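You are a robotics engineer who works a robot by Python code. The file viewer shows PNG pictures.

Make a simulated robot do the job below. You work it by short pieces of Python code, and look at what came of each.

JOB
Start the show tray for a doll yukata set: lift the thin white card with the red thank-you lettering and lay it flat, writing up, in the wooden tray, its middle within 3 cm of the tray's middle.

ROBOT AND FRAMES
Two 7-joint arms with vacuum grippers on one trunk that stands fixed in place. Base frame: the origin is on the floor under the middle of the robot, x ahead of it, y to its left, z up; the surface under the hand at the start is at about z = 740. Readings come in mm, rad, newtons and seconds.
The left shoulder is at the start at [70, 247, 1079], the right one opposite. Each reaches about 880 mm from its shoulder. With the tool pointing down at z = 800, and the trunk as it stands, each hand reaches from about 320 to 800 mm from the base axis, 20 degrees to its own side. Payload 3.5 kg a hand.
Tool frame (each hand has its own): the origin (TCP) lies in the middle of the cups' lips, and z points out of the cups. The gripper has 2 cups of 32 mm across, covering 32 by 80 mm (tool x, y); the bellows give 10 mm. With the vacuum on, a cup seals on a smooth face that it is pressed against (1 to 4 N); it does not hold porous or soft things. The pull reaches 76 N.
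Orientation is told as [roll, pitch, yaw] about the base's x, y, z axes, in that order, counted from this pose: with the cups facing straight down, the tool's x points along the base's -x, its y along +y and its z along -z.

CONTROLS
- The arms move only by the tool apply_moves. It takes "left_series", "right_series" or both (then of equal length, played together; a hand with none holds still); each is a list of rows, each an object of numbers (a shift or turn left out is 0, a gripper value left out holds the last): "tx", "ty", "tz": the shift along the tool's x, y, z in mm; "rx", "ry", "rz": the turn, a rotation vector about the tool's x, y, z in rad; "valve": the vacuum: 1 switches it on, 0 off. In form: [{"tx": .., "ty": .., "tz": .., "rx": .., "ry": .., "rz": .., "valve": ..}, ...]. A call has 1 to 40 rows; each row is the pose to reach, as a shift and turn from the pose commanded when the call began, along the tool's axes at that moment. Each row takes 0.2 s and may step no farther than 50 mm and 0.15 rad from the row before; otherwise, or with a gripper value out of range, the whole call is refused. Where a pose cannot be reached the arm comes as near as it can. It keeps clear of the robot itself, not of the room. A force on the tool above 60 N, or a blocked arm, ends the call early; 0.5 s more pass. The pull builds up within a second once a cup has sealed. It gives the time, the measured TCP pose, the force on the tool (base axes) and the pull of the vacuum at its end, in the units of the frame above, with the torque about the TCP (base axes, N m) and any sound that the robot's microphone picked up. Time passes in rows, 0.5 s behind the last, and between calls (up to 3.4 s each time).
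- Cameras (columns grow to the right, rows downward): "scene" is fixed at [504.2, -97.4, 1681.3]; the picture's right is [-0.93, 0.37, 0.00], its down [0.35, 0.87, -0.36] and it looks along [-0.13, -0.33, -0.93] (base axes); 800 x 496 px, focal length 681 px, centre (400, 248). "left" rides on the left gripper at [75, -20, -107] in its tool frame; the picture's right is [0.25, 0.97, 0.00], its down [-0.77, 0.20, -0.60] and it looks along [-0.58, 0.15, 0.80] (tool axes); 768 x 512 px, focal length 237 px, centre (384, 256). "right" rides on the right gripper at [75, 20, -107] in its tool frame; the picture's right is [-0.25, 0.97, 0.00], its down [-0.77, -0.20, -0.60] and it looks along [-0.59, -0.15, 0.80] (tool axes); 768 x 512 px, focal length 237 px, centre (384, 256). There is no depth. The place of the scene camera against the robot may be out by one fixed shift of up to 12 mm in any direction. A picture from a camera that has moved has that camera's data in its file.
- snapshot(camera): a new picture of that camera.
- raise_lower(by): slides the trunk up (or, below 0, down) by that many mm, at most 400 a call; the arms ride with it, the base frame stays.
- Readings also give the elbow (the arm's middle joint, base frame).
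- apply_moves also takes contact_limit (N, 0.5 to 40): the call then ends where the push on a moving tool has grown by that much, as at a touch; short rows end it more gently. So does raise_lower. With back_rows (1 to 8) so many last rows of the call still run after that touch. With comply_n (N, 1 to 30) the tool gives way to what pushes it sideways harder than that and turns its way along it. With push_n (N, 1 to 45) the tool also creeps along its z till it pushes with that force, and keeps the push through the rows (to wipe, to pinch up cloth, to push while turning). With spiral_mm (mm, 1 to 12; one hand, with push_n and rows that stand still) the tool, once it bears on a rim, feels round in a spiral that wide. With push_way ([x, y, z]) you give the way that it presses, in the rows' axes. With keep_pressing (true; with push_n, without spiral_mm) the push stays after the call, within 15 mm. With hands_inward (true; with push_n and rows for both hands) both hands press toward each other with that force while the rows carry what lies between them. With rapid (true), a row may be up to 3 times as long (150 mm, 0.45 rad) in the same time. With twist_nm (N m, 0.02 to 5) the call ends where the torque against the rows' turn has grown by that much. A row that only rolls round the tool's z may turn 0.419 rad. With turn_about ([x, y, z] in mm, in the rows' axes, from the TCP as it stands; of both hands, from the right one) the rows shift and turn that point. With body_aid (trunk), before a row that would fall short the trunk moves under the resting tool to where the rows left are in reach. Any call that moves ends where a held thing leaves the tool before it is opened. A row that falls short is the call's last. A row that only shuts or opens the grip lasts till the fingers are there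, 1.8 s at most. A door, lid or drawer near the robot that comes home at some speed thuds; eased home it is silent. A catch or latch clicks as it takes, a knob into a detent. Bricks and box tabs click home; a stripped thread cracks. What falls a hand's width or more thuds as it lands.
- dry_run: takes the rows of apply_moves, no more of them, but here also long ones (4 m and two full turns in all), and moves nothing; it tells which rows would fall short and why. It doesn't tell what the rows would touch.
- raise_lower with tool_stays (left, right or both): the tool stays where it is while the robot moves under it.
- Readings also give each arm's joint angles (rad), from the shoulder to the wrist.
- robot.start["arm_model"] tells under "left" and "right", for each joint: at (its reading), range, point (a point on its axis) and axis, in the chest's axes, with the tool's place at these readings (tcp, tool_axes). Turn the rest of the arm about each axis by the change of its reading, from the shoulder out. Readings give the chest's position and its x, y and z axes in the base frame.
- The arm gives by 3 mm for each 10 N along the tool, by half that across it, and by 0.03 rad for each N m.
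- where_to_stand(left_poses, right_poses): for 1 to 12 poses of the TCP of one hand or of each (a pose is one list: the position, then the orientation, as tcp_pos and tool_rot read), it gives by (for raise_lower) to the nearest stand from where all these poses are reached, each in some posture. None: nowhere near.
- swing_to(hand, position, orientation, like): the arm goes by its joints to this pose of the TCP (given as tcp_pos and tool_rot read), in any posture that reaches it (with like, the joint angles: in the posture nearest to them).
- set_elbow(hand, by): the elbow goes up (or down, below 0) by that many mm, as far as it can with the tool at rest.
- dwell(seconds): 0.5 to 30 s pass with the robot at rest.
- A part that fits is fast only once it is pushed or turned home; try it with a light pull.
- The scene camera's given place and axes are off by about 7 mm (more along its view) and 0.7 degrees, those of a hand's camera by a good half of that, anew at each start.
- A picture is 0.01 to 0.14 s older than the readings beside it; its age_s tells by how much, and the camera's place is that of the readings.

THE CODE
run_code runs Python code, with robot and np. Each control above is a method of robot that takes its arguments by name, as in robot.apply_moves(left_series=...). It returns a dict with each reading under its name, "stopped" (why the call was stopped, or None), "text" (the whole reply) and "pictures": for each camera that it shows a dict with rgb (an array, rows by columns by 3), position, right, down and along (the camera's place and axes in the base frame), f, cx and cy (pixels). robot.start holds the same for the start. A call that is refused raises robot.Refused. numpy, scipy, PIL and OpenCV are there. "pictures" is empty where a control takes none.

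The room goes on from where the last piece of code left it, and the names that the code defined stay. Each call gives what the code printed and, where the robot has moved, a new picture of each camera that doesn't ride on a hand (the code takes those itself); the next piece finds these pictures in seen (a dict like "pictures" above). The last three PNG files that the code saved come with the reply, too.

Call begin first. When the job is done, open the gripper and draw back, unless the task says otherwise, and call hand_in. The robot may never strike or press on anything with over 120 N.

Request:
begin()

```text
The code runs in /workdir/runs/start0.
t: 0.0
left_tcp_pos: [535.1, -39.9, 1053.6]
left_tool_rot: [-0.001, 0.001, 0.001]
left_force: [0.3, -0.6, 0.5]
left_torque: [0.03, 0.01, -0.01]
left_pull: 0.0
left_joint angles: [2.429, -0.192, 0.89, 1.272, 0.976, -1.044, -0.082]
left_elbow: [309.9, 154.3, 1327.6]
right_tcp_pos: [348.4, -531.2, 968.2]
right_tool_rot: [0.0, 0.001, -0.001]
right_force: [-0.5, 1.0, 0.4]
right_torque: [0.02, 0.02, 0.0]
right_pull: 0.2
right_joint angles: [2.588, 0.07, -1.07, 2.063, -0.574, -0.649, -0.637]
right_elbow: [269.3, -298.7, 1373.1]
trunk travel left (down, up): [-575.0, 265.0]
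chest position: [0.6, 0.1, 1078.8]
chest axes: [[1.0, 0.0002, -0.0001], [-0.0002, 1.0, 0.0002], [0.0001, -0.0002, 1.0]]
at 0 s; pictures: scene
```

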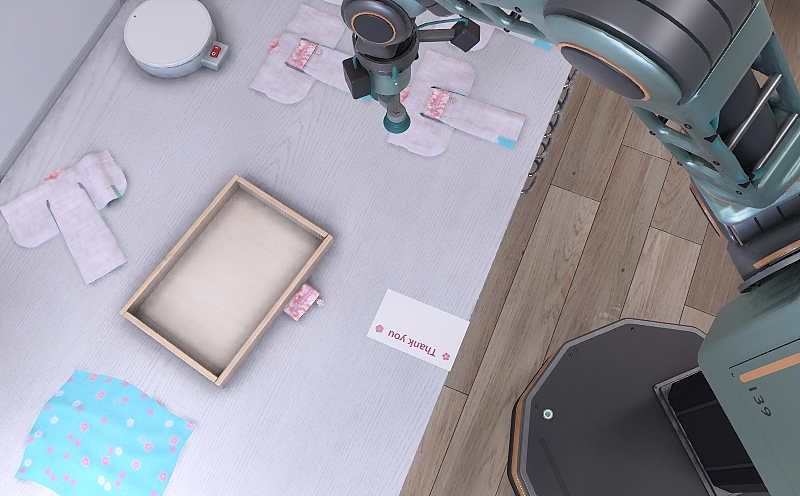

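```python
from PIL import Image
import cv2
print(robot.start.keys())
def save(p,name,scale=1):
    im=Image.fromarray(p['rgb'].astype(np.uint8))
    if scale!=1: im=im.resize((int(im.width*scale),int(im.height*scale)),Image.LANCZOS)
    im.save(name)
pics={}
for c in ['scene','left','right']:
    r=robot.snapshot(camera=c)
    p=r['pictures'][c]; pics[c]=p
    print(c,{k:v for k,v in p.items() if k!='rgb'})
    save(p,c+'.png',2 if c=='scene' else 1.5)
print(robot.start['arm_model'])
```

```text
dict_keys(['stopped', 'text', 't', 'left_tcp_pos', 'left_tool_rot', 'left_force', 'left_torque', 'left_pull', 'left_joint angles', 'left_elbow', 'right_tcp_pos', 'right_tool_rot', 'right_force', 'right_torque', 'right_pull', 'right_joint angles', 'right_elbow', 'trunk travel left (down, up)', 'chest position', 'chest axes', 'pictures', 'arm_model'])
scene {'position': array([ 504.2,  -97.4, 1681.3]), 'right': array([-0.9283,  0.3717,  0.    ]), 'down': array([ 0.3474,  0.8676, -0.3556]), 'along': array([-0.1322, -0.3302, -0.9346]), 'f': 681.4, 'cx': 400.0, 'cy': 248.0, 'age_s': 0.035}
left {'position': array([ 460.2,  -60.6, 1162.4]), 'right': array([-0.254 ,  0.9672,  0.0015]), 'down': array([0.7701, 0.2013, 0.6054]), 'along': array([ 0.5852,  0.1549, -0.7959]), 'f': 236.7, 'cx': 384.0, 'cy': 256.0, 'age_s': 0.038}
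right {'position': array([ 273.3, -510.5, 1076.1]), 'right': array([ 2.549e-01,  9.670e-01, -2.000e-04]), 'down': array([ 0.7696, -0.2028,  0.6055]), 'along': array([ 0.5854, -0.1545, -0.7958]), 'f': 236.7, 'cx': 384.0, 'cy': 256.0, 'age_s': 0.04}
{'left': {'at': [2.43002, -0.19251, 0.89012, 1.27235, 0.97546, -1.04406, -0.08221], 'range': [[-1.15192, 2.96706], [-0.40143, 2.56563], [-2.56563, 2.56563], [0.03491, 2.51327], [-1.46608, 1.46608], [-2.00713, 2.00713], [-3.00197, 3.00197]], 'point': [[69.8, 174.4, 0.1], [69.8, 246.9, 0.0], [138.5, 226.4, 79.7], [310.6, 154.9, 249.4], [467.3, -44.9, 204.1], [534.2, -39.4, 165.0], [534.2, -39.4, 110.0]], 'axis': [[0.0, -1.0, 0.0002], [-0.7574, 0.0001, 0.6529], [-0.6409, 0.1912, -0.7435], [0.6672, 0.6177, -0.4163], [0.501, 0.0415, 0.8645], [0.0823, -0.9966, 0.0002], [-0.0001, 0.0002, 1.0]], 'slides': [False, False, False, False, False, False, False], 'tcp': [534.3, -39.4, -25.0], 'tool_axes': [[-1.0, -0.0002, -0.0001], [-0.0002, 1.0, -0.0002], [0.0001, -0.0002, -1.0]]}, 'right': {'at': [2.58815, 0.06929, -1.06971, 2.06246, -0.57474, -0.64856, -0.63705], 'range': [[-1.15192, 2.96706], [-0.40143, 2.56563], [-2.56563, 2.56563], [0.03491, 2.51327], [-1.46608, 1.46608], [-2.00713, 2.00713], [-3.00197, 3.00197]], 'point': [[69.8, -174.0, 0.1], [69.8, -246.5, 0.1], [126.0, -253.9, 91.1], [268.8, -298.4, 293.9], [310.4, -502.3, 141.5], [348.2, -530.2, 79.6], [348.2, -530.2, 24.6]], 'axis': [[0.0, -1.0, 0.0002], [0.8508, -0.0001, -0.5255], [0.5242, -0.0691, 0.8488], [0.7637, 0.4791, -0.4327], [-0.64, 0.4741, -0.6047], [-0.595, -0.8037, -0.0003], [0.0009, -0.0003, -1.0]], 'slides': [False, False, False, False, False, False, False], 'tcp': [348.3, -530.3, -110.4], 'tool_axes': [[-1.0, 0.0003, -0.0009], [0.0003, 1.0, -0.0003], [0.0009, -0.0003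, -1.0]]}}
at 0 s; pictures: scene.png, left.png, right.png
```

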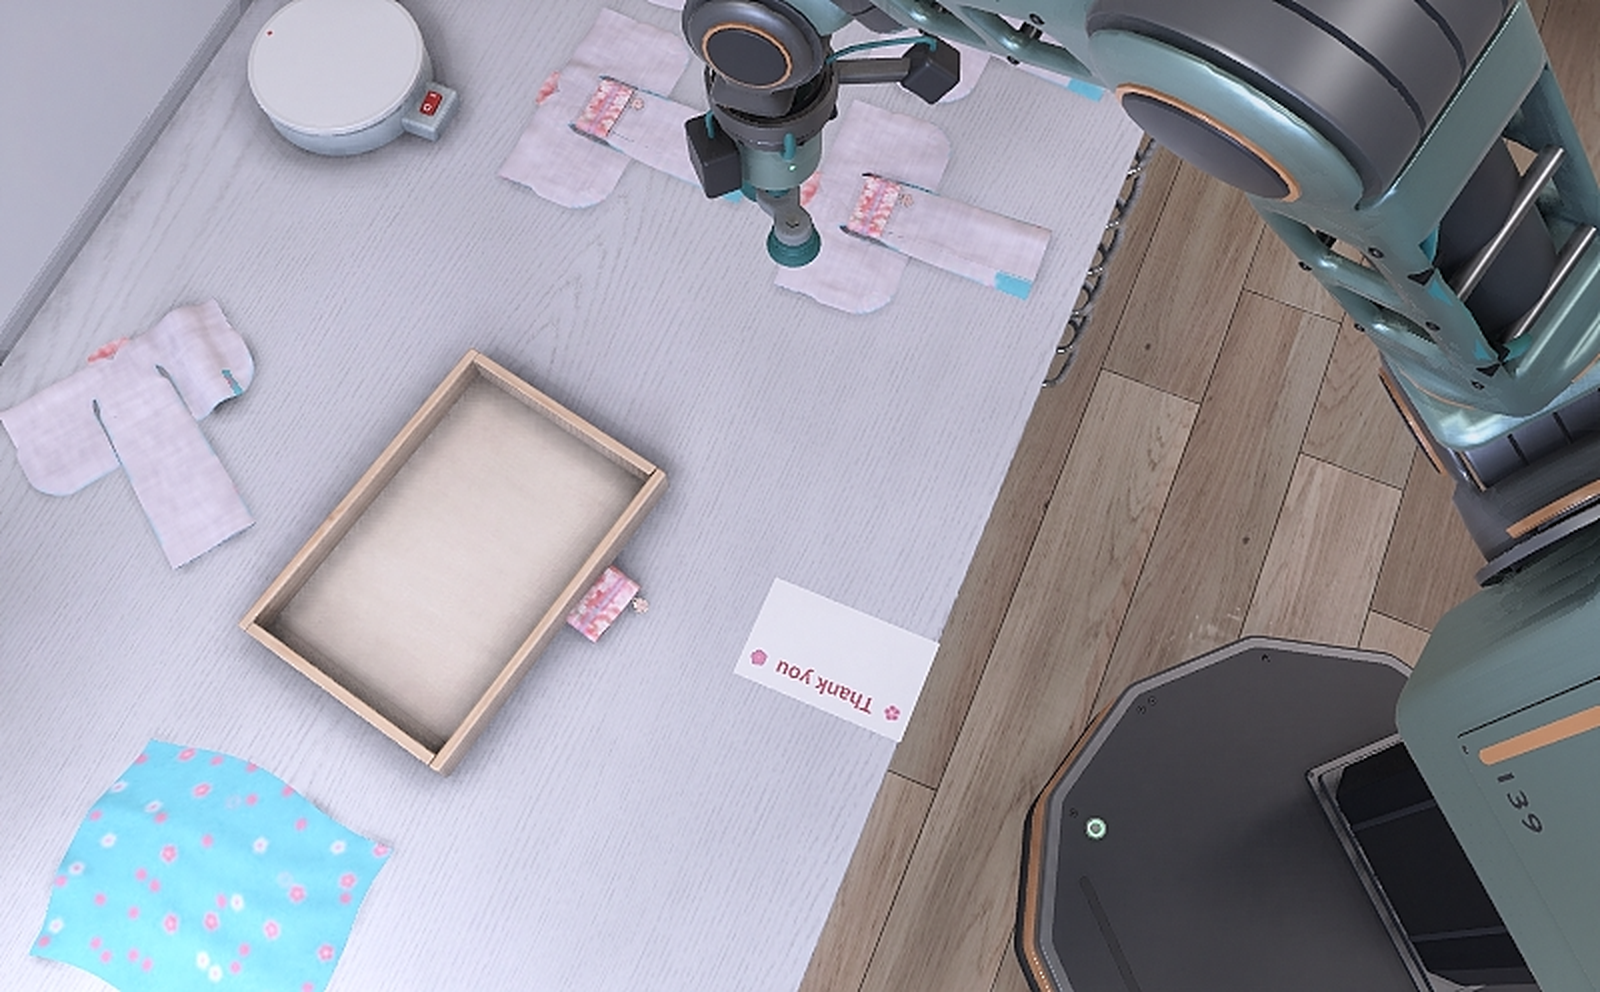

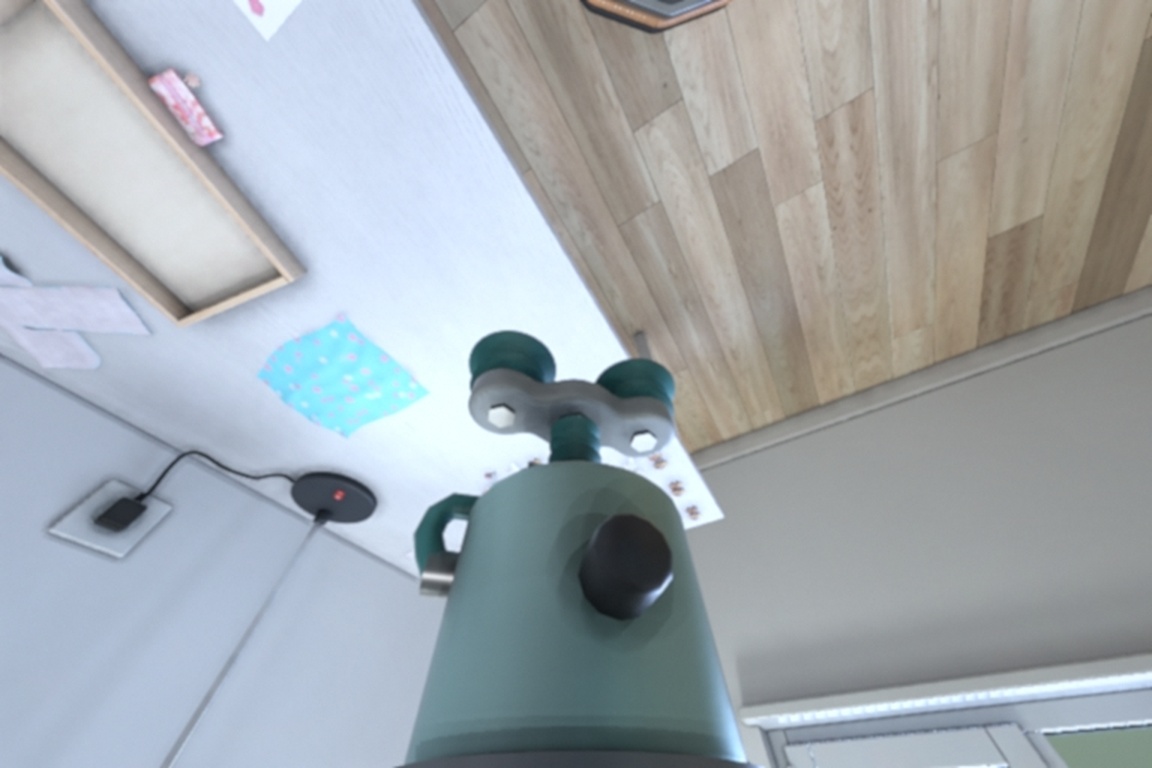

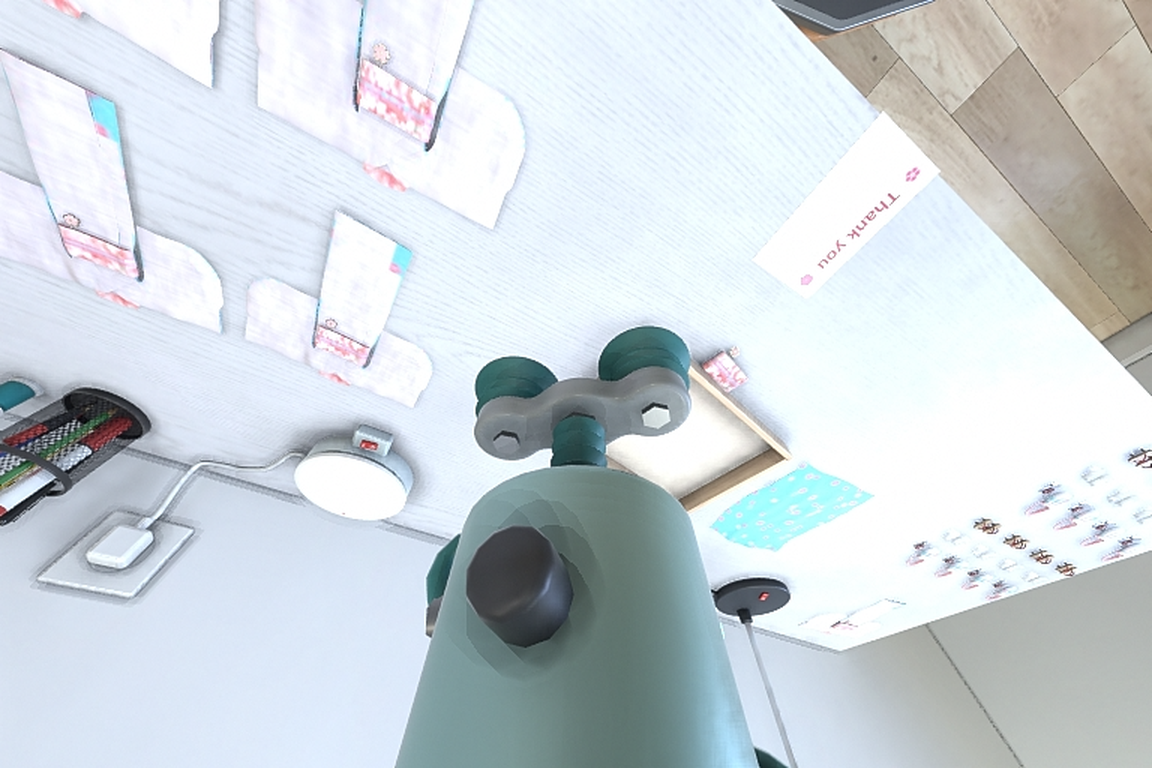

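```python
def ray(p,u,v):
    d=p['along']+p['right']*(u-p['cx'])/p['f']+p['down']*(v-p['cy'])/p['f']
    return np.array(p['position'],float),d/np.linalg.norm(d)
def bp(p,u,v,z=740):
    o,d=ray(p,u,v); return o+d*(z-o[2])/d[2]
def proj(p,X):
    q=np.array(X,float)-p['position']
    return np.array([p['cx']+p['f']*(q@p['right'])/(q@p['along']),p['cy']+p['f']*(q@p['down'])/(q@p['along'])])
def tri(obs):
    A=np.zeros((3,3));b=np.zeros(3)
    for p,u,v in obs:
        o,d=ray(p,u,v);M=np.eye(3)-np.outer(d,d);A+=M;b+=M@o
    X=np.linalg.solve(A,b)
    return X,[np.round(proj(p,X)-[u,v],1) for p,u,v in obs]
np.set_printoptions(precision=1,suppress=True)
S=pics['scene'];L=pics['left'];R=pics['right']
cs=[(776,577),(939,643),(899,742),(734,672)]
cr=[(752,260),(883,111),(941,173),(803,298)]
for a,b in zip(cs,cr):
    print(bp(S,a[0]/2,a[1]/2),bp(R,b[0]/1.5,b[1]/1.5),tri([(S,a[0]/2,a[1]/2),(R,b[0]/1.5,b[1]/1.5)]))
print('left',bp(L,267/1.5,40/1.5))
for a in [(473,349),(668,475),(443,774),(241,626)]:
    print(bp(S,a[0]/2,a[1]/2,770))
print(tri([(S,443/2,774/2),(L,304/1.5,273/1.5),(R,791/1.5,457/1.5)]))
print(tri([(S,241/2,626/2),(L,181/1.5,326/1.5)]))
def crop(p,box,name,s=4):
    im=Image.fromarray(p['rgb'].astype(np.uint8)).crop(box)
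    im.resize((im.width*s,im.height*s),Image.BICUBIC).save(name)
crop(S,(340,260,500,400),'a.png',6)
crop(R,(480,50,660,220),'b.png',5)
```

```text
[ 410.4 -378.3  740. ] [ 421.1 -378.5  740. ] (array([ 414.4, -378.9,  747.1]), [array([-2.8, -0.9]), array([ 2., -3.])])
[ 321.  -289.6  740. ] [ 330.3 -287.4  740. ] (array([ 325.8, -289.8,  746.3]), [array([-2.8, -0. ]), array([ 2.6, -4.4])])
[ 375.2 -235.5  740. ] [ 386.7 -231.3  740. ] (array([ 380.2, -236.2,  748.3]), [array([-3.1, -0.2]), array([ 3.1, -4.1])])
[ 463.5 -324.1  740. ] [ 473.7 -327.6  740. ] (array([ 467.5, -326.6,  743.3]), [array([-3.4, -1.2]), array([ 2.4, -3.1])])
left [ 478.6 -329.8  740. ]
[ 558.2 -619.   770. ]
[ 457.5 -469.7  770. ]
[ 668.7 -324.1  770. ]
[ 769.3 -473.7  770. ]
(array([ 676.5, -327.1,  766.5]), [array([-5.6,  0.5]), array([-3.9, -0.9]), array([ 2.7, -4. ])])
(array([ 768. , -463.9,  786.3]), [array([-2. ,  2.9]), array([-2.8, -2.1])])
at 0 s; pictures: a.png, b.png
```

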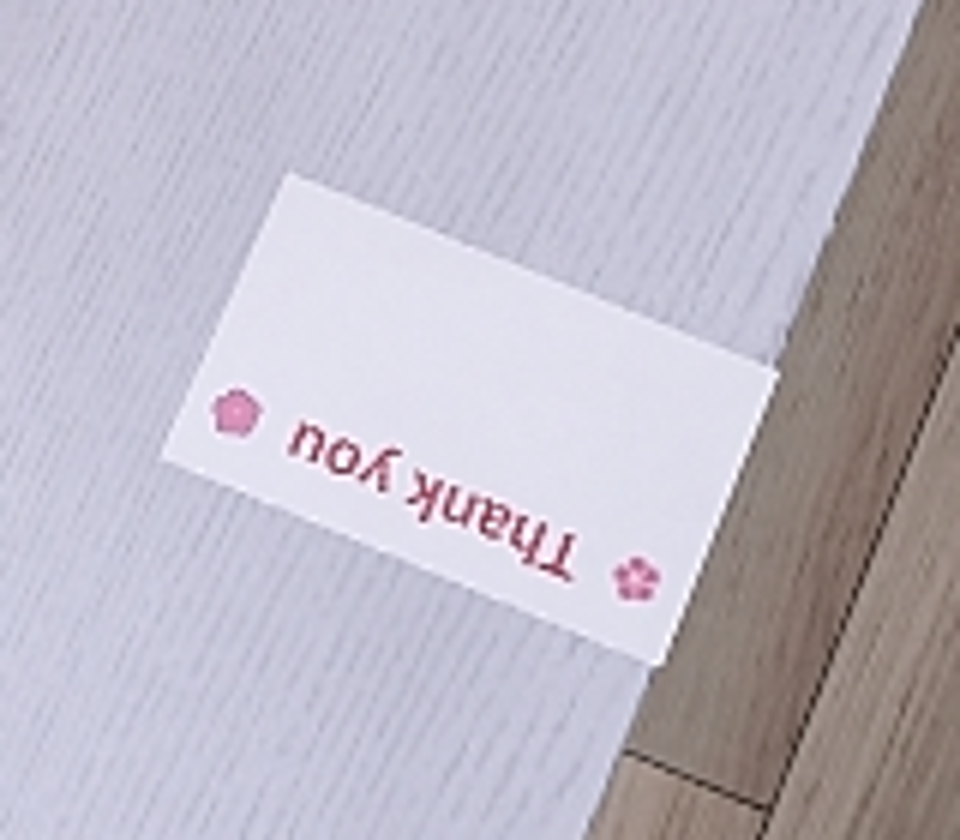

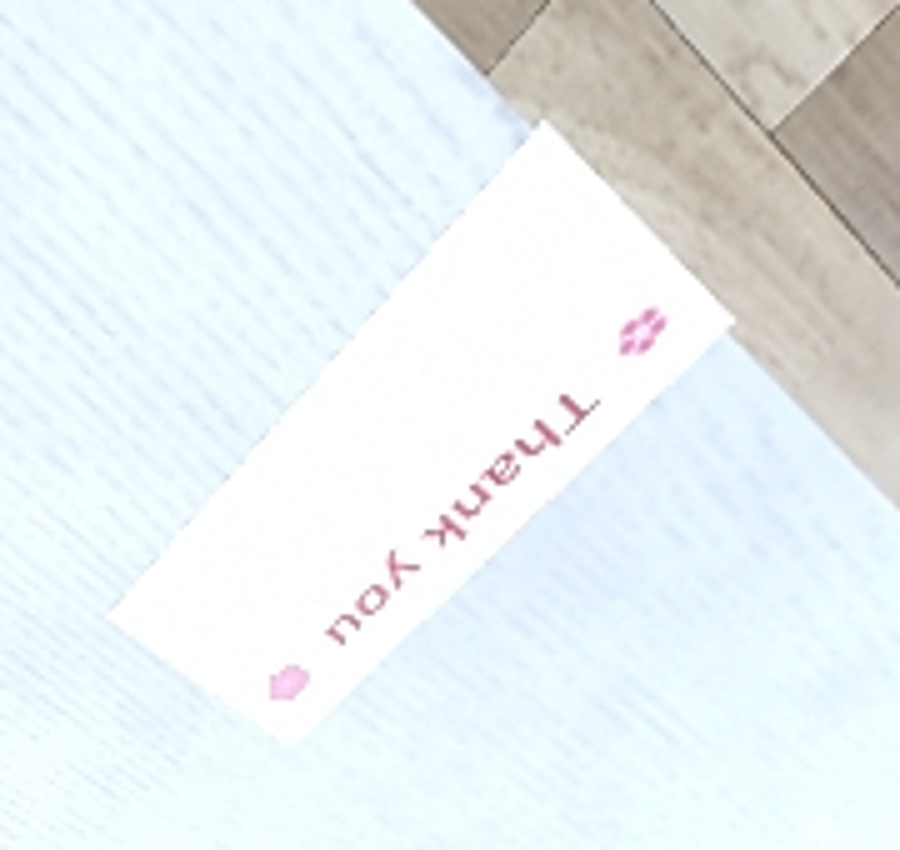

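```python
from scipy.spatial.transform import Rotation as Rot
R0=np.diag([-1.,1,-1])
def Rm(rpy): return Rot.from_euler('xyz',rpy).as_matrix()@R0
state={'r':robot.start}
def cur(h='right'):
    r=state['r']; return np.array(r[h+'_tcp_pos'],float),Rm(r[h+'_tool_rot'])
def rows_to(pos,rpy,h='right',step=30,rstep=0.1,valve=None,nmin=1,ease=True):
    p,Rc=cur(h)
    d=Rc.T@(np.array(pos,float)-p); rv=Rot.from_matrix(Rc.T@Rm(rpy)).as_rotvec()
    k=1.5 if ease else 1
    n=int(max(nmin,np.ceil(k*np.linalg.norm(d)/step),np.ceil(k*np.linalg.norm(rv)/rstep)))
    rows=[]
    for i in range(1,n+1):
        s=i/n
        if ease: s=3*s*s-2*s**3
        row=dict(zip(['tx','ty','tz','rx','ry','rz'],[float(x) for x in np.r_[d*s,rv*s]]))
        if valve is not None: row['valve']=valve
        rows.append(row)
    return rows
def show(r,h='right'):
    print('t',r['t'],'stopped',r['stopped'],'pos',r[h+'_tcp_pos'],'rot',r[h+'_tool_rot'],'F',r[h+'_force'],'T',r[h+'_torque'],'pull',r[h+'_pull'],'q',r[h+'_joint angles'],'elbow',r[h+'_elbow'])
    for k in r:
        if 'sound' in k or 'micro' in k: print(k,r[k])
def go(pos,rpy,h='right',step=30,rstep=0.1,valve=None,nmin=1,ease=True,**kw):
    rows=rows_to(pos,rpy,h,step,rstep,valve,nmin,ease)
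    r=robot.apply_moves(**{h+'_series':rows},**kw); state['r']=r; show(r,h); return r
def snap(c):
    return robot.snapshot(camera=c)['pictures'][c]
print(robot.dry_run(right_series=rows_to([400,-306,900],[0,0,np.pi/4]))['text'])
print(robot.where_to_stand(right_poses=[[400,-306,900,0,0,0.785],[400,-306,735,0,0,0.785],[618,-472,900,0,0,0.6],[618,-472,740,0,0,0.6]])['text'])
print(robot.dry_run(right_series=rows_to([618,-472,900],[0,0,0.6]))['text'])
print(robot.dry_run(right_series=rows_to([618,-472,740],[0,0,0.6]))['text'])
```

```text
every row is in reach
by: 0.0
every row is in reach
every row is in reach
at 0 s; pictures: scene
```

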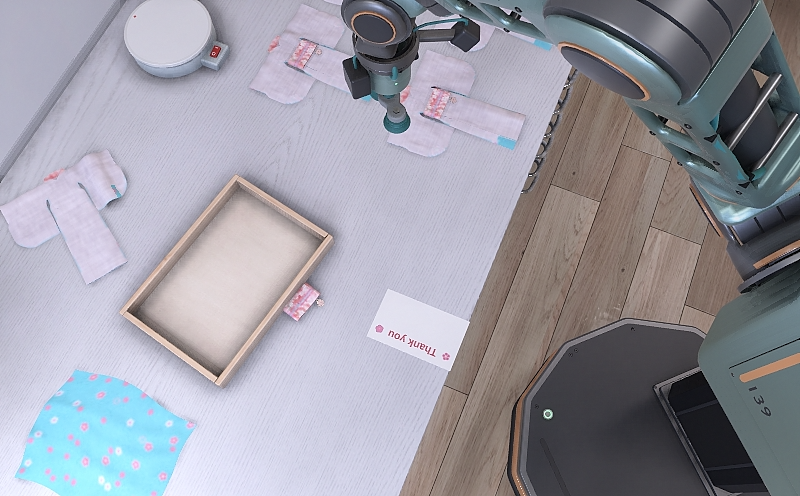

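```python
r=go([600,-485,930],[0,0,0.6])
T1=snap('right'); save(T1,'t1.png',2); print({k:v for k,v in T1.items() if k!='rgb'})
```

```text
t 3.1 stopped None pos [600.9, -484.3, 930.7] rot [0.001, 0.002, 0.595] F [0.1, 0.0, 0.0] T [-0.01, -0.01, -0.01] pull 0.0 q [2.229, 0.182, -0.628, 1.271, -0.649, -0.901, -0.597] elbow [362.5, -326.8, 1271.8]
{'position': array([ 526.5, -510. , 1039.7]), 'right': array([-0.3,  0.9,  0. ]), 'down': array([0.8, 0.3, 0.6]), 'along': array([ 0.6,  0.2, -0.8]), 'f': 236.7, 'cx': 384.0, 'cy': 256.0, 'age_s': 0.042}
at 3 s; pictures: scene, t1.png
```

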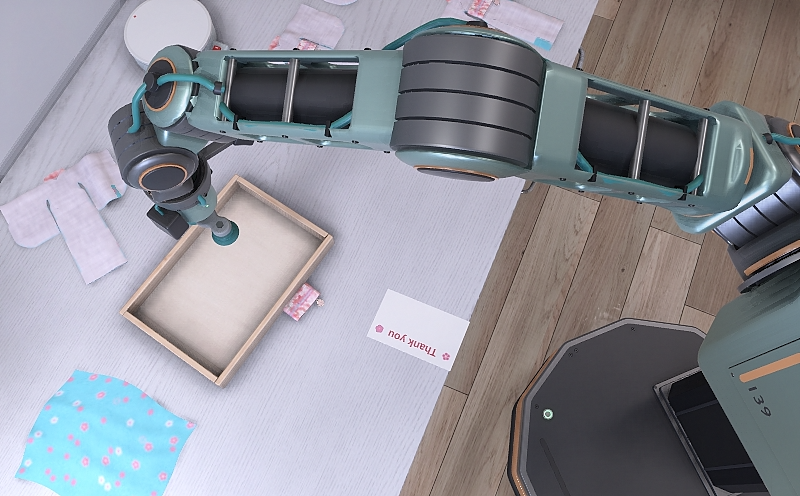

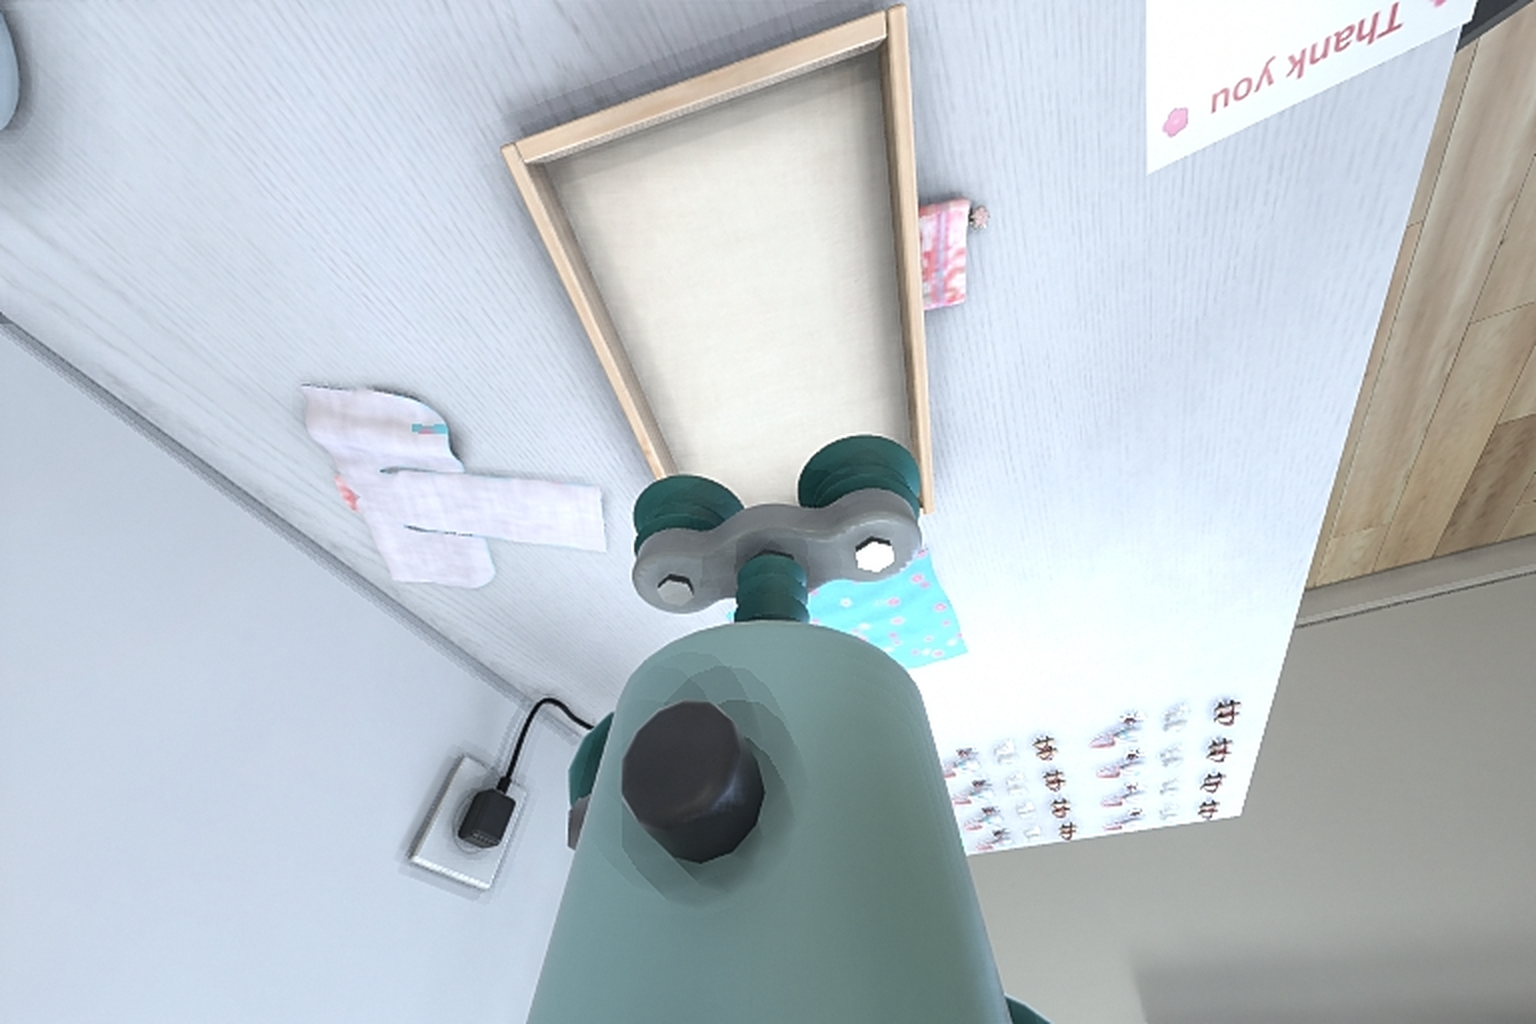

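```python
print(robot.dry_run(right_series=rows_to([680,-420,930],[0,0,0.6]))['text'])
r=go([680,-420,930],[0,0,0.6])
T2=snap('right'); save(T2,'t2.png',2)
print(robot.dry_run(right_series=rows_to([420,-286,880],[0,0,np.pi/4]))['text'])
r=go([420,-286,880],[0,0,np.pi/4])
C1=snap('right'); save(C1,'c1.png',2)
```

```text
every row is in reach
t 4.8 stopped None pos [677.9, -419.8, 928.8] rot [-0.002, -0.002, 0.603] F [-0.6, 0.1, 0.0] T [-0.02, -0.01, -0.02] pull 0.1 q [2.098, 0.18, -0.408, 0.958, -0.578, -1.075, -0.445] elbow [385.0, -324.4, 1232.1]
every row is in reach
t 8.3 stopped None pos [420.1, -285.1, 881.1] rot [-0.004, -0.005, 0.783] F [0.6, -0.6, 0.8] T [-0.02, 0.02, 0.02] pull 0.0 q [2.562, -0.204, -0.344, 2.257, -0.379, -0.346, -0.838] elbow [285.3, -185.7, 1356.0]
at 8 s; pictures: scene, t2.png, c1.png
```

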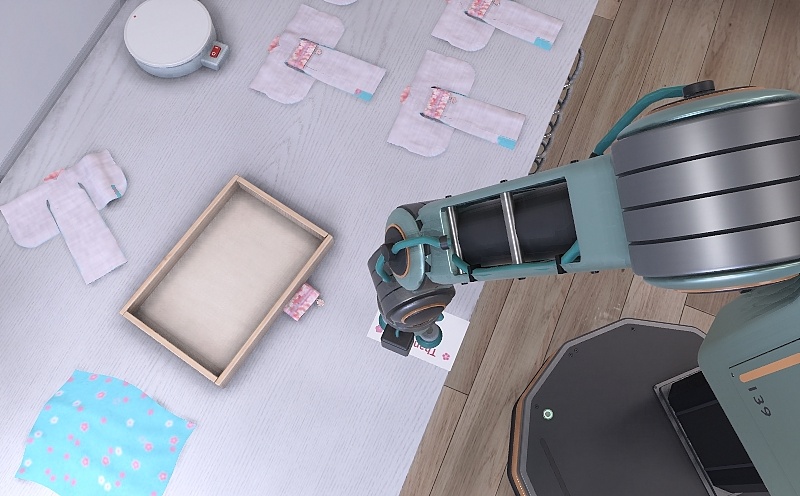

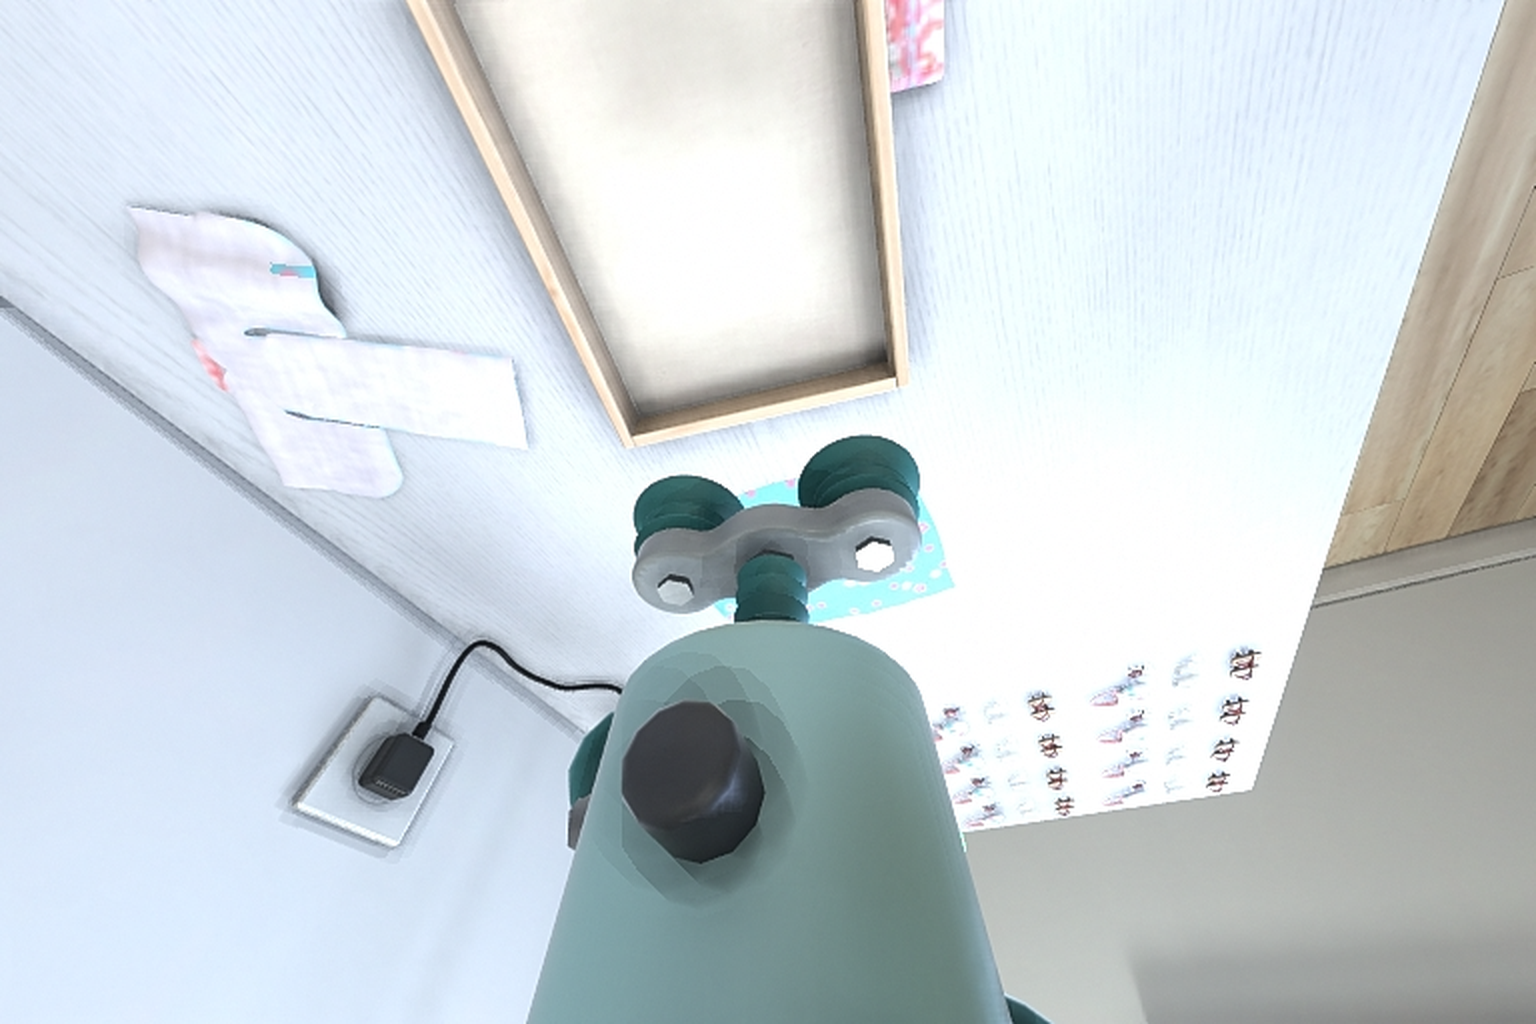

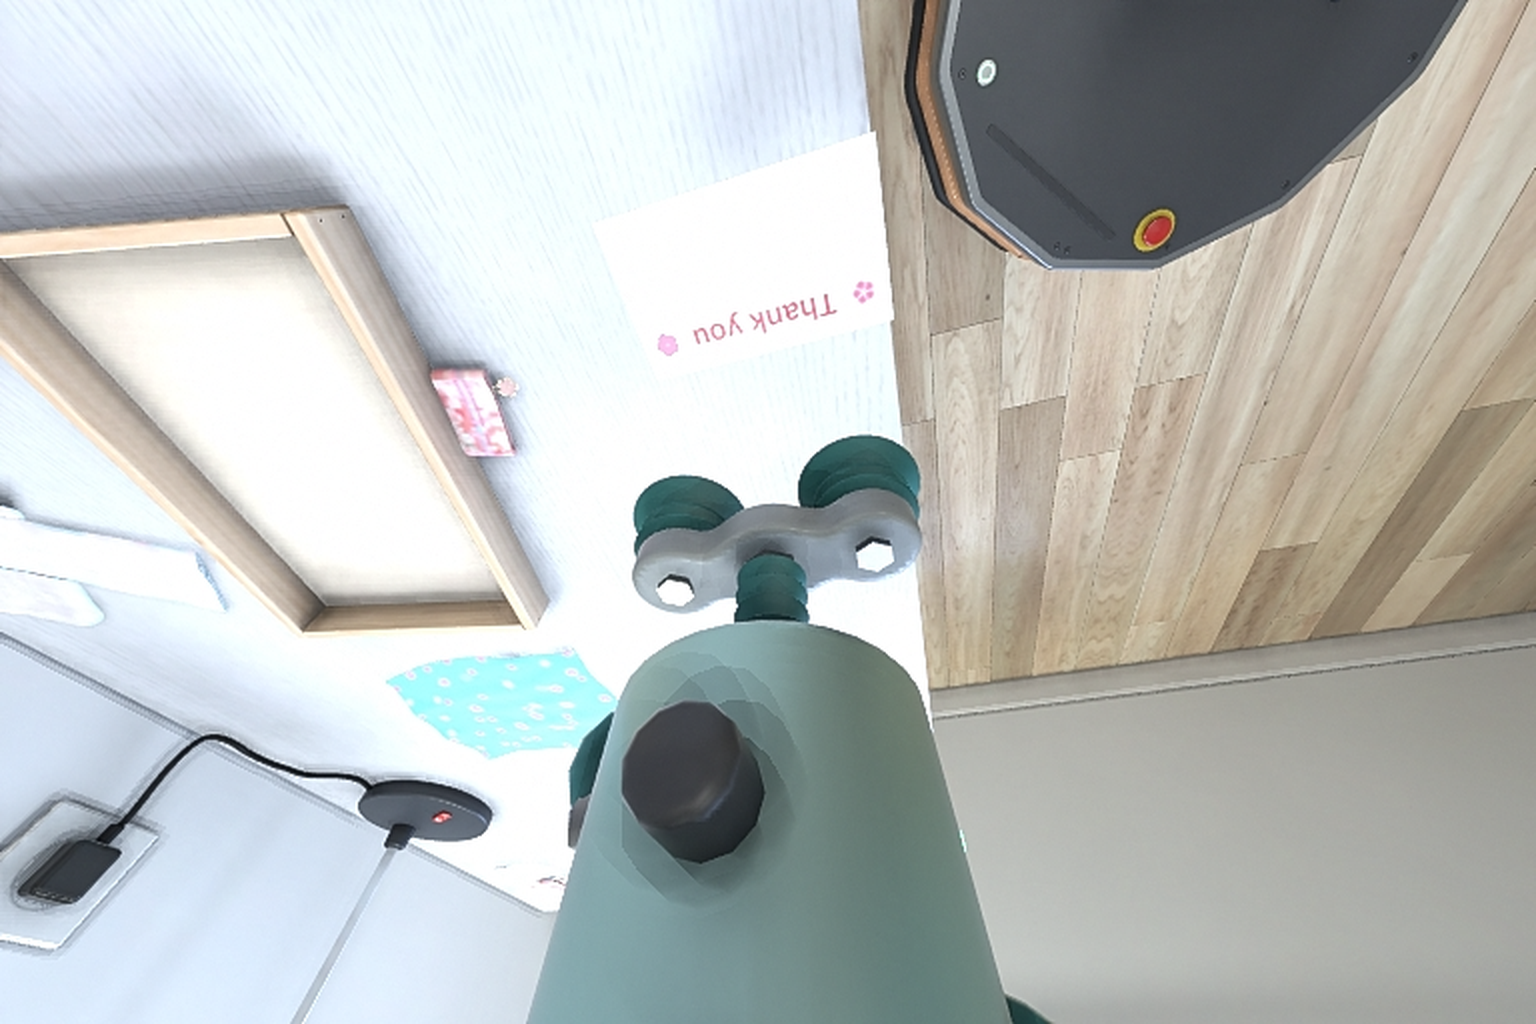

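```python
print('card from C1')
cc=[(595,223),(876,131),(893,321),(657,378)]
for a,b in zip(cc,cr):
    print(bp(C1,a[0]/2,a[1]/2),tri([(C1,a[0]/2,a[1]/2),(R,b[0]/1.5,b[1]/1.5)]))
print('flower',tri([(C1,667/2,345/2),(T1,1175/2,122/2),(R,480+288/5,50+682/5)]))
print('flower2',tri([(C1,863/2,292/2),(R,480+642/5,50+332/5)]))
print('tray')
print(tri([(T1,905/2,5/2),(C1,312/2,210/2)]))
print(tri([(T1,933/2,513/2),(T2,909/2,385/2),(C1,536/2,628/2),(R,791/1.5,457/1.5)]))
print(tri([(T2,626/2,448/2),(C1,298/2,634/2)]))
for z in (770,775):
    P=[bp(T1,501/2,147/2,z),bp(T1,905/2,5/2,z),bp(T2,909/2,385/2,z),bp(T2,626/2,448/2,z)]
    print(z,np.array(P),np.mean(P,0))
print('floor', tri([(T2,640/2,417/2),(C1,326/2,606/2)]))
```

```text
card from C1
[ 415.7 -378.4  740. ] (array([ 417.6, -378.9,  742. ]), [array([-1.7,  2.2]), array([ 0.4, -1.9])])
[ 326.1 -289.1  740. ] (array([ 328. , -290.7,  746.3]), [array([-1.7,  1.2]), array([ 1.2, -1.7])])
[ 381.2 -234.9  740. ] (array([ 381.5, -239.7,  751. ]), [array([-1.7,  1. ]), array([ 1.3, -1.7])])
[ 469.4 -326.7  740. ] (array([ 472.1, -327.1,  738.9]), [array([-1.1,  1.4]), array([ 0.2, -1.4])])
flower (array([ 449.5, -329.5,  745.5]), [array([-1.2,  0.9]), array([0.1, 0.4]), array([ 0.3, -1.3])])
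flower2 (array([ 378.3, -259.1,  748.1]), [array([-1.2,  0.9]), array([ 0.9, -1.3])])
tray
(array([ 462.7, -473.6,  763.7]), [array([0.1, 0.7]), array([-0.4, -0.6])])
(array([ 679.6, -331.2,  769.2]), [array([-0.6, -0.4]), array([-0.9,  0.1]), array([-1.2,  1.7]), array([ 1. , -1.5])])
(array([ 781.2, -481.9,  763.9]), [array([-0.9, -0.8]), array([1. , 0.7])])
770 [[ 563.9 -624.4  770. ]
 [ 463.8 -474.7  770. ]
 [ 678.9 -330.6  770. ]
 [ 778.  -479.7  770. ]] [ 621.2 -477.4  770. ]
775 [[ 563.3 -622.3  775. ]
 [ 465.  -475.4  775. ]
 [ 677.5 -332.8  775. ]
 [ 774.8 -479.1  775. ]] [ 620.1 -477.4  775. ]
floor (array([ 768.3, -478.3,  743.3]), [array([ 0., -0.]), array([-0., -0.])])
at 8 s; pictures: none, as the robot has not moved
```

```python
print(robot.dry_run(right_series=rows_to([398,-307,735],[0,0,0.78]))['text'])
r=go([398,-307,775],[0,0,0.78],step=20)
C2=snap('right')
im=cv2.resize(C2['rgb'].astype(np.uint8),None,fx=2,fy=2,interpolation=cv2.INTER_CUBIC)
p,Rc=cur()
for s in (-24,24):
    c=p+Rc[:,1]*s
    for z,col in ((741,(255,0,0)),(p[2],(0,255,0))):
        pts=np.array([proj(C2,[c[0]+16*np.cos(a),c[1]+16*np.sin(a),z])*2 for a in np.linspace(0,6.283,40)]).astype(np.int32)
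        cv2.polylines(im,[pts],True,col,1)
Image.fromarray(im).save('c2.png')
```

```text
every row is in reach
t 10.6 stopped None pos [398.5, -306.8, 777.2] rot [0.003, 0.006, 0.784] F [-1.1, -0.2, 0.8] T [0.01, -0.02, 0.0] pull 0.1 q [2.262, -0.115, -0.353, 2.253, -0.339, -0.058, -0.911] elbow [364.0, -217.1, 1283.5]
at 11 s; pictures: scene, c2.png
```

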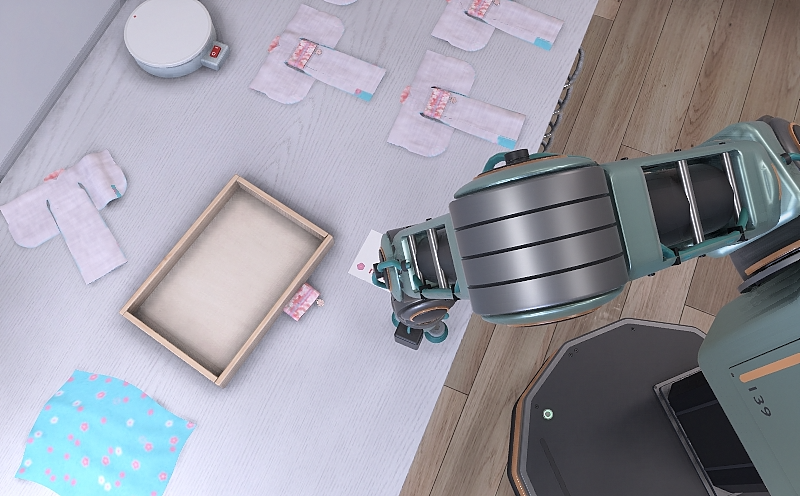

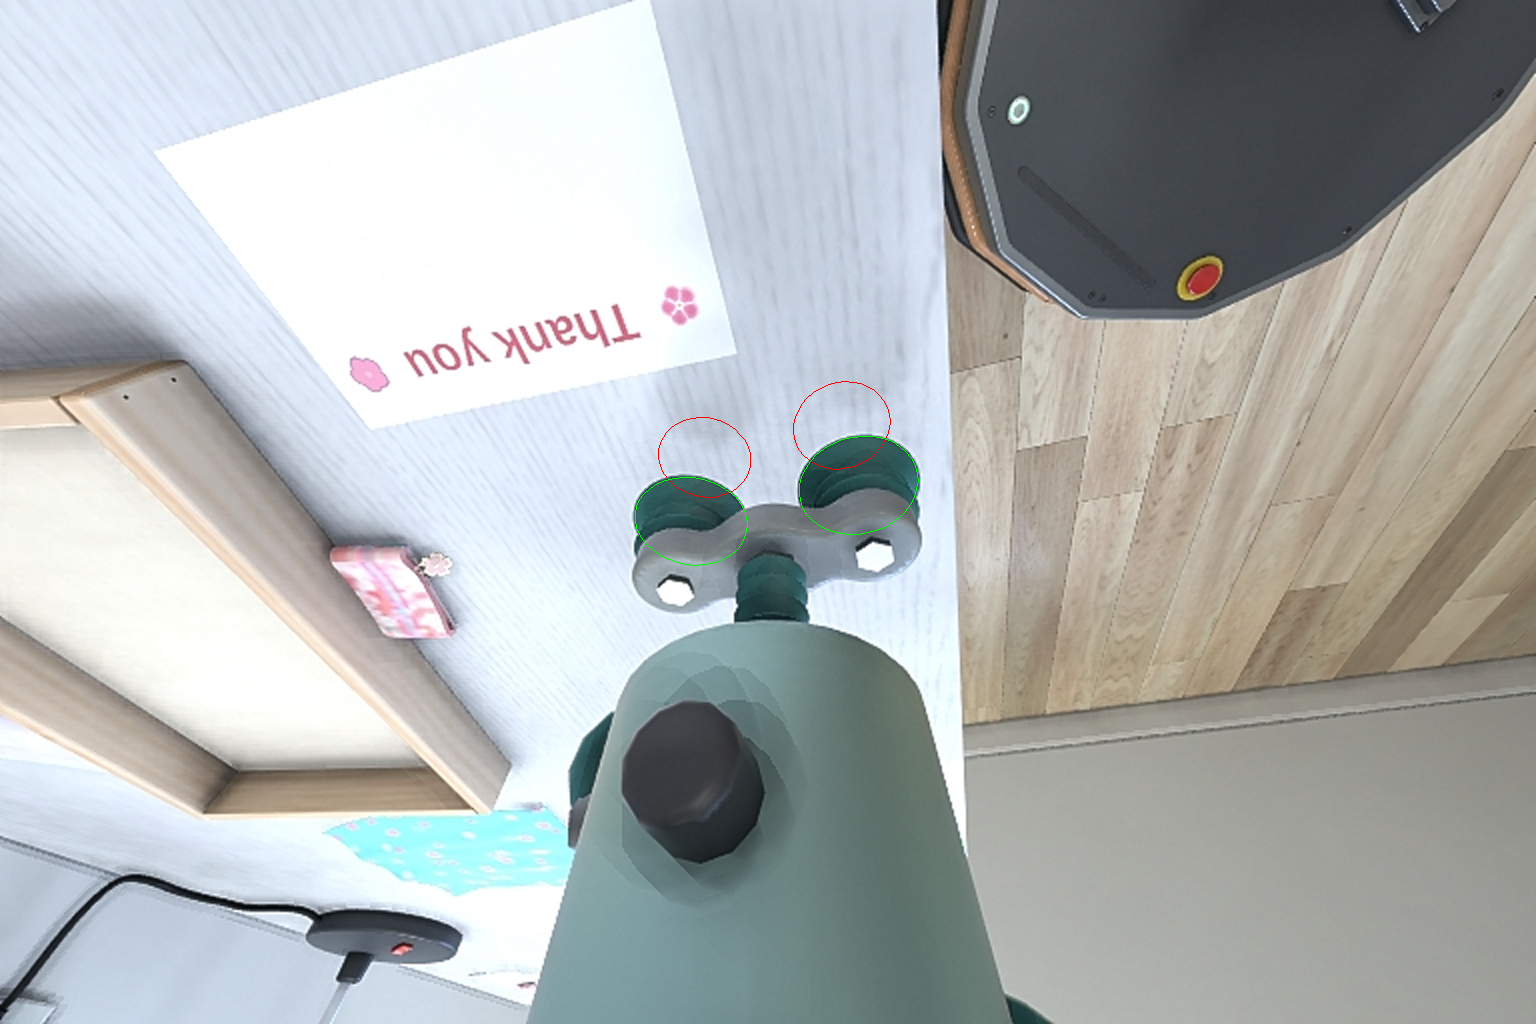

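```python
print(r['text'])
c2=[(154,151),(651,-3),(737,353),(371,430)]
P=np.array([bp(C2,a[0]/2,a[1]/2,741) for a in c2]);print(P,P.mean(0))
print([np.linalg.norm(P[i]-P[(i+1)%4]).round(1) for i in range(4)], np.degrees(np.arctan2(*(P[1]-P[0]+P[2]-P[3])[[1,0]])))
r=robot.dwell(seconds=2); state['r']=r; show(r)
C3=snap('right'); save(C3,'c3.png',2)
```

```text
t: 10.6
left_tcp_pos: [535.3, -40.1, 1053.4]
left_tool_rot: [-0.001, 0.001, 0.001]
left_force: [0.4, 0.1, 0.2]
left_torque: [0.01, 0.02, 0.0]
left_pull: 0.0
left_joint angles: [2.429, -0.194, 0.888, 1.271, 0.976, -1.045, -0.082]
left_elbow: [313.8, 154.0, 1329.0]
right_tcp_pos: [398.5, -306.8, 777.2]
right_tool_rot: [0.003, 0.006, 0.784]
right_force: [-1.1, -0.2, 0.8]
right_torque: [0.01, -0.02, 0.0]
right_pull: 0.1
right_joint angles: [2.262, -0.115, -0.353, 2.253, -0.339, -0.058, -0.911]
right_elbow: [364.0, -217.1, 1283.5]
right joints allow a turn about the tool's z of: [4.014, -2.094]
trunk travel left (down, up): [-575.0, 265.0]
chest position: [0.6, 0.1, 1078.6]
chest axes: [[1.0, 0.0, -0.0002], [0.0, 1.0, 0.0002], [0.0002, -0.0002, 1.0]]
[[ 404.8 -475.1  741. ]
 [ 320.8 -381.8  741. ]
 [ 377.  -331.6  741. ]
 [ 461.2 -425.   741. ]] [ 390.9 -403.4  741. ]
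[np.float64(125.5), np.float64(75.4), np.float64(125.7), np.float64(75.5)] 132.00398700912825
t 12.7 stopped None pos [398.5, -306.7, 777.4] rot [0.003, 0.006, 0.784] F [-0.3, 0.4, 0.6] T [-0.03, -0.02, 0.01] pull 0.1 q [2.264, -0.115, -0.353, 2.253, -0.339, -0.059, -0.911] elbow [364.0, -217.1, 1283.5]
at 13 s; pictures: scene, c3.png
```

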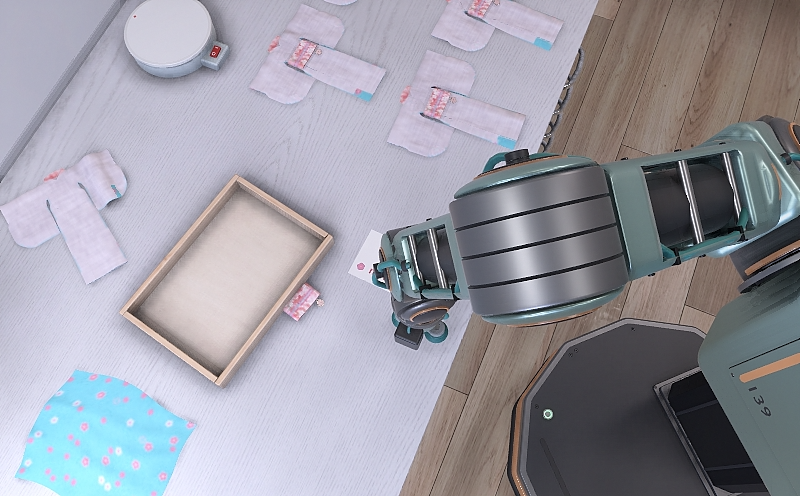

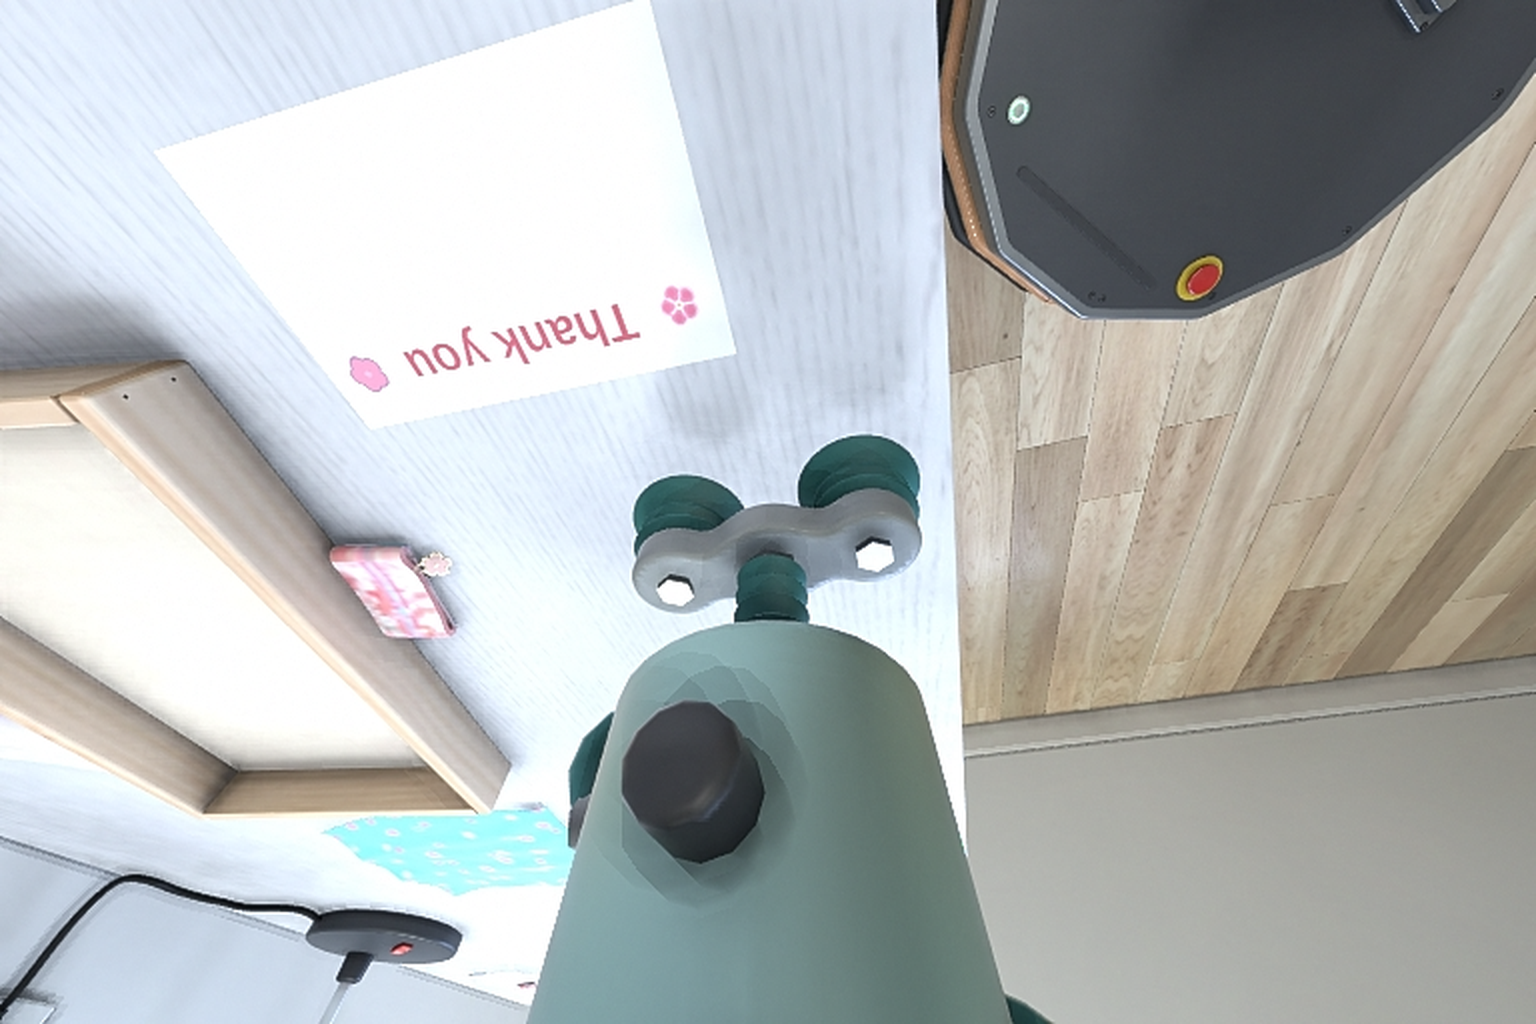

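```python
print(robot.dry_run(right_series=rows_to([391,-403.4,777],[0,0,0.733]))['text'])
r=go([391,-403.4,777],[0,0,0.733],step=15)
def overlay(name,zs=741):
    C=snap('right')
    im=cv2.resize(C['rgb'].astype(np.uint8),None,fx=2,fy=2,interpolation=cv2.INTER_CUBIC)
    p,Rc=cur()
    for s in (-24,24):
        c=p+Rc[:,1]*s
        pts=np.array([proj(C,[c[0]+16*np.cos(a),c[1]+16*np.sin(a),zs])*2 for a in np.linspace(0,6.283,40)]).astype(np.int32)
        cv2.polylines(im,[pts],True,(255,0,0),1)
    Image.fromarray(im).save(name); return C
C4=overlay('c4.png')
```

```text
every row is in reach
t 15.1 stopped None pos [387.9, -406.2, 775.2] rot [0.001, 0.0, 0.737] F [-0.3, -0.2, -0.9] T [0.03, -0.01, 0.0] pull 0.2 q [2.238, 0.096, -0.545, 2.178, -0.368, -0.105, -1.121] elbow [364.5, -297.9, 1276.0]
at 15 s; pictures: scene, c4.png
```

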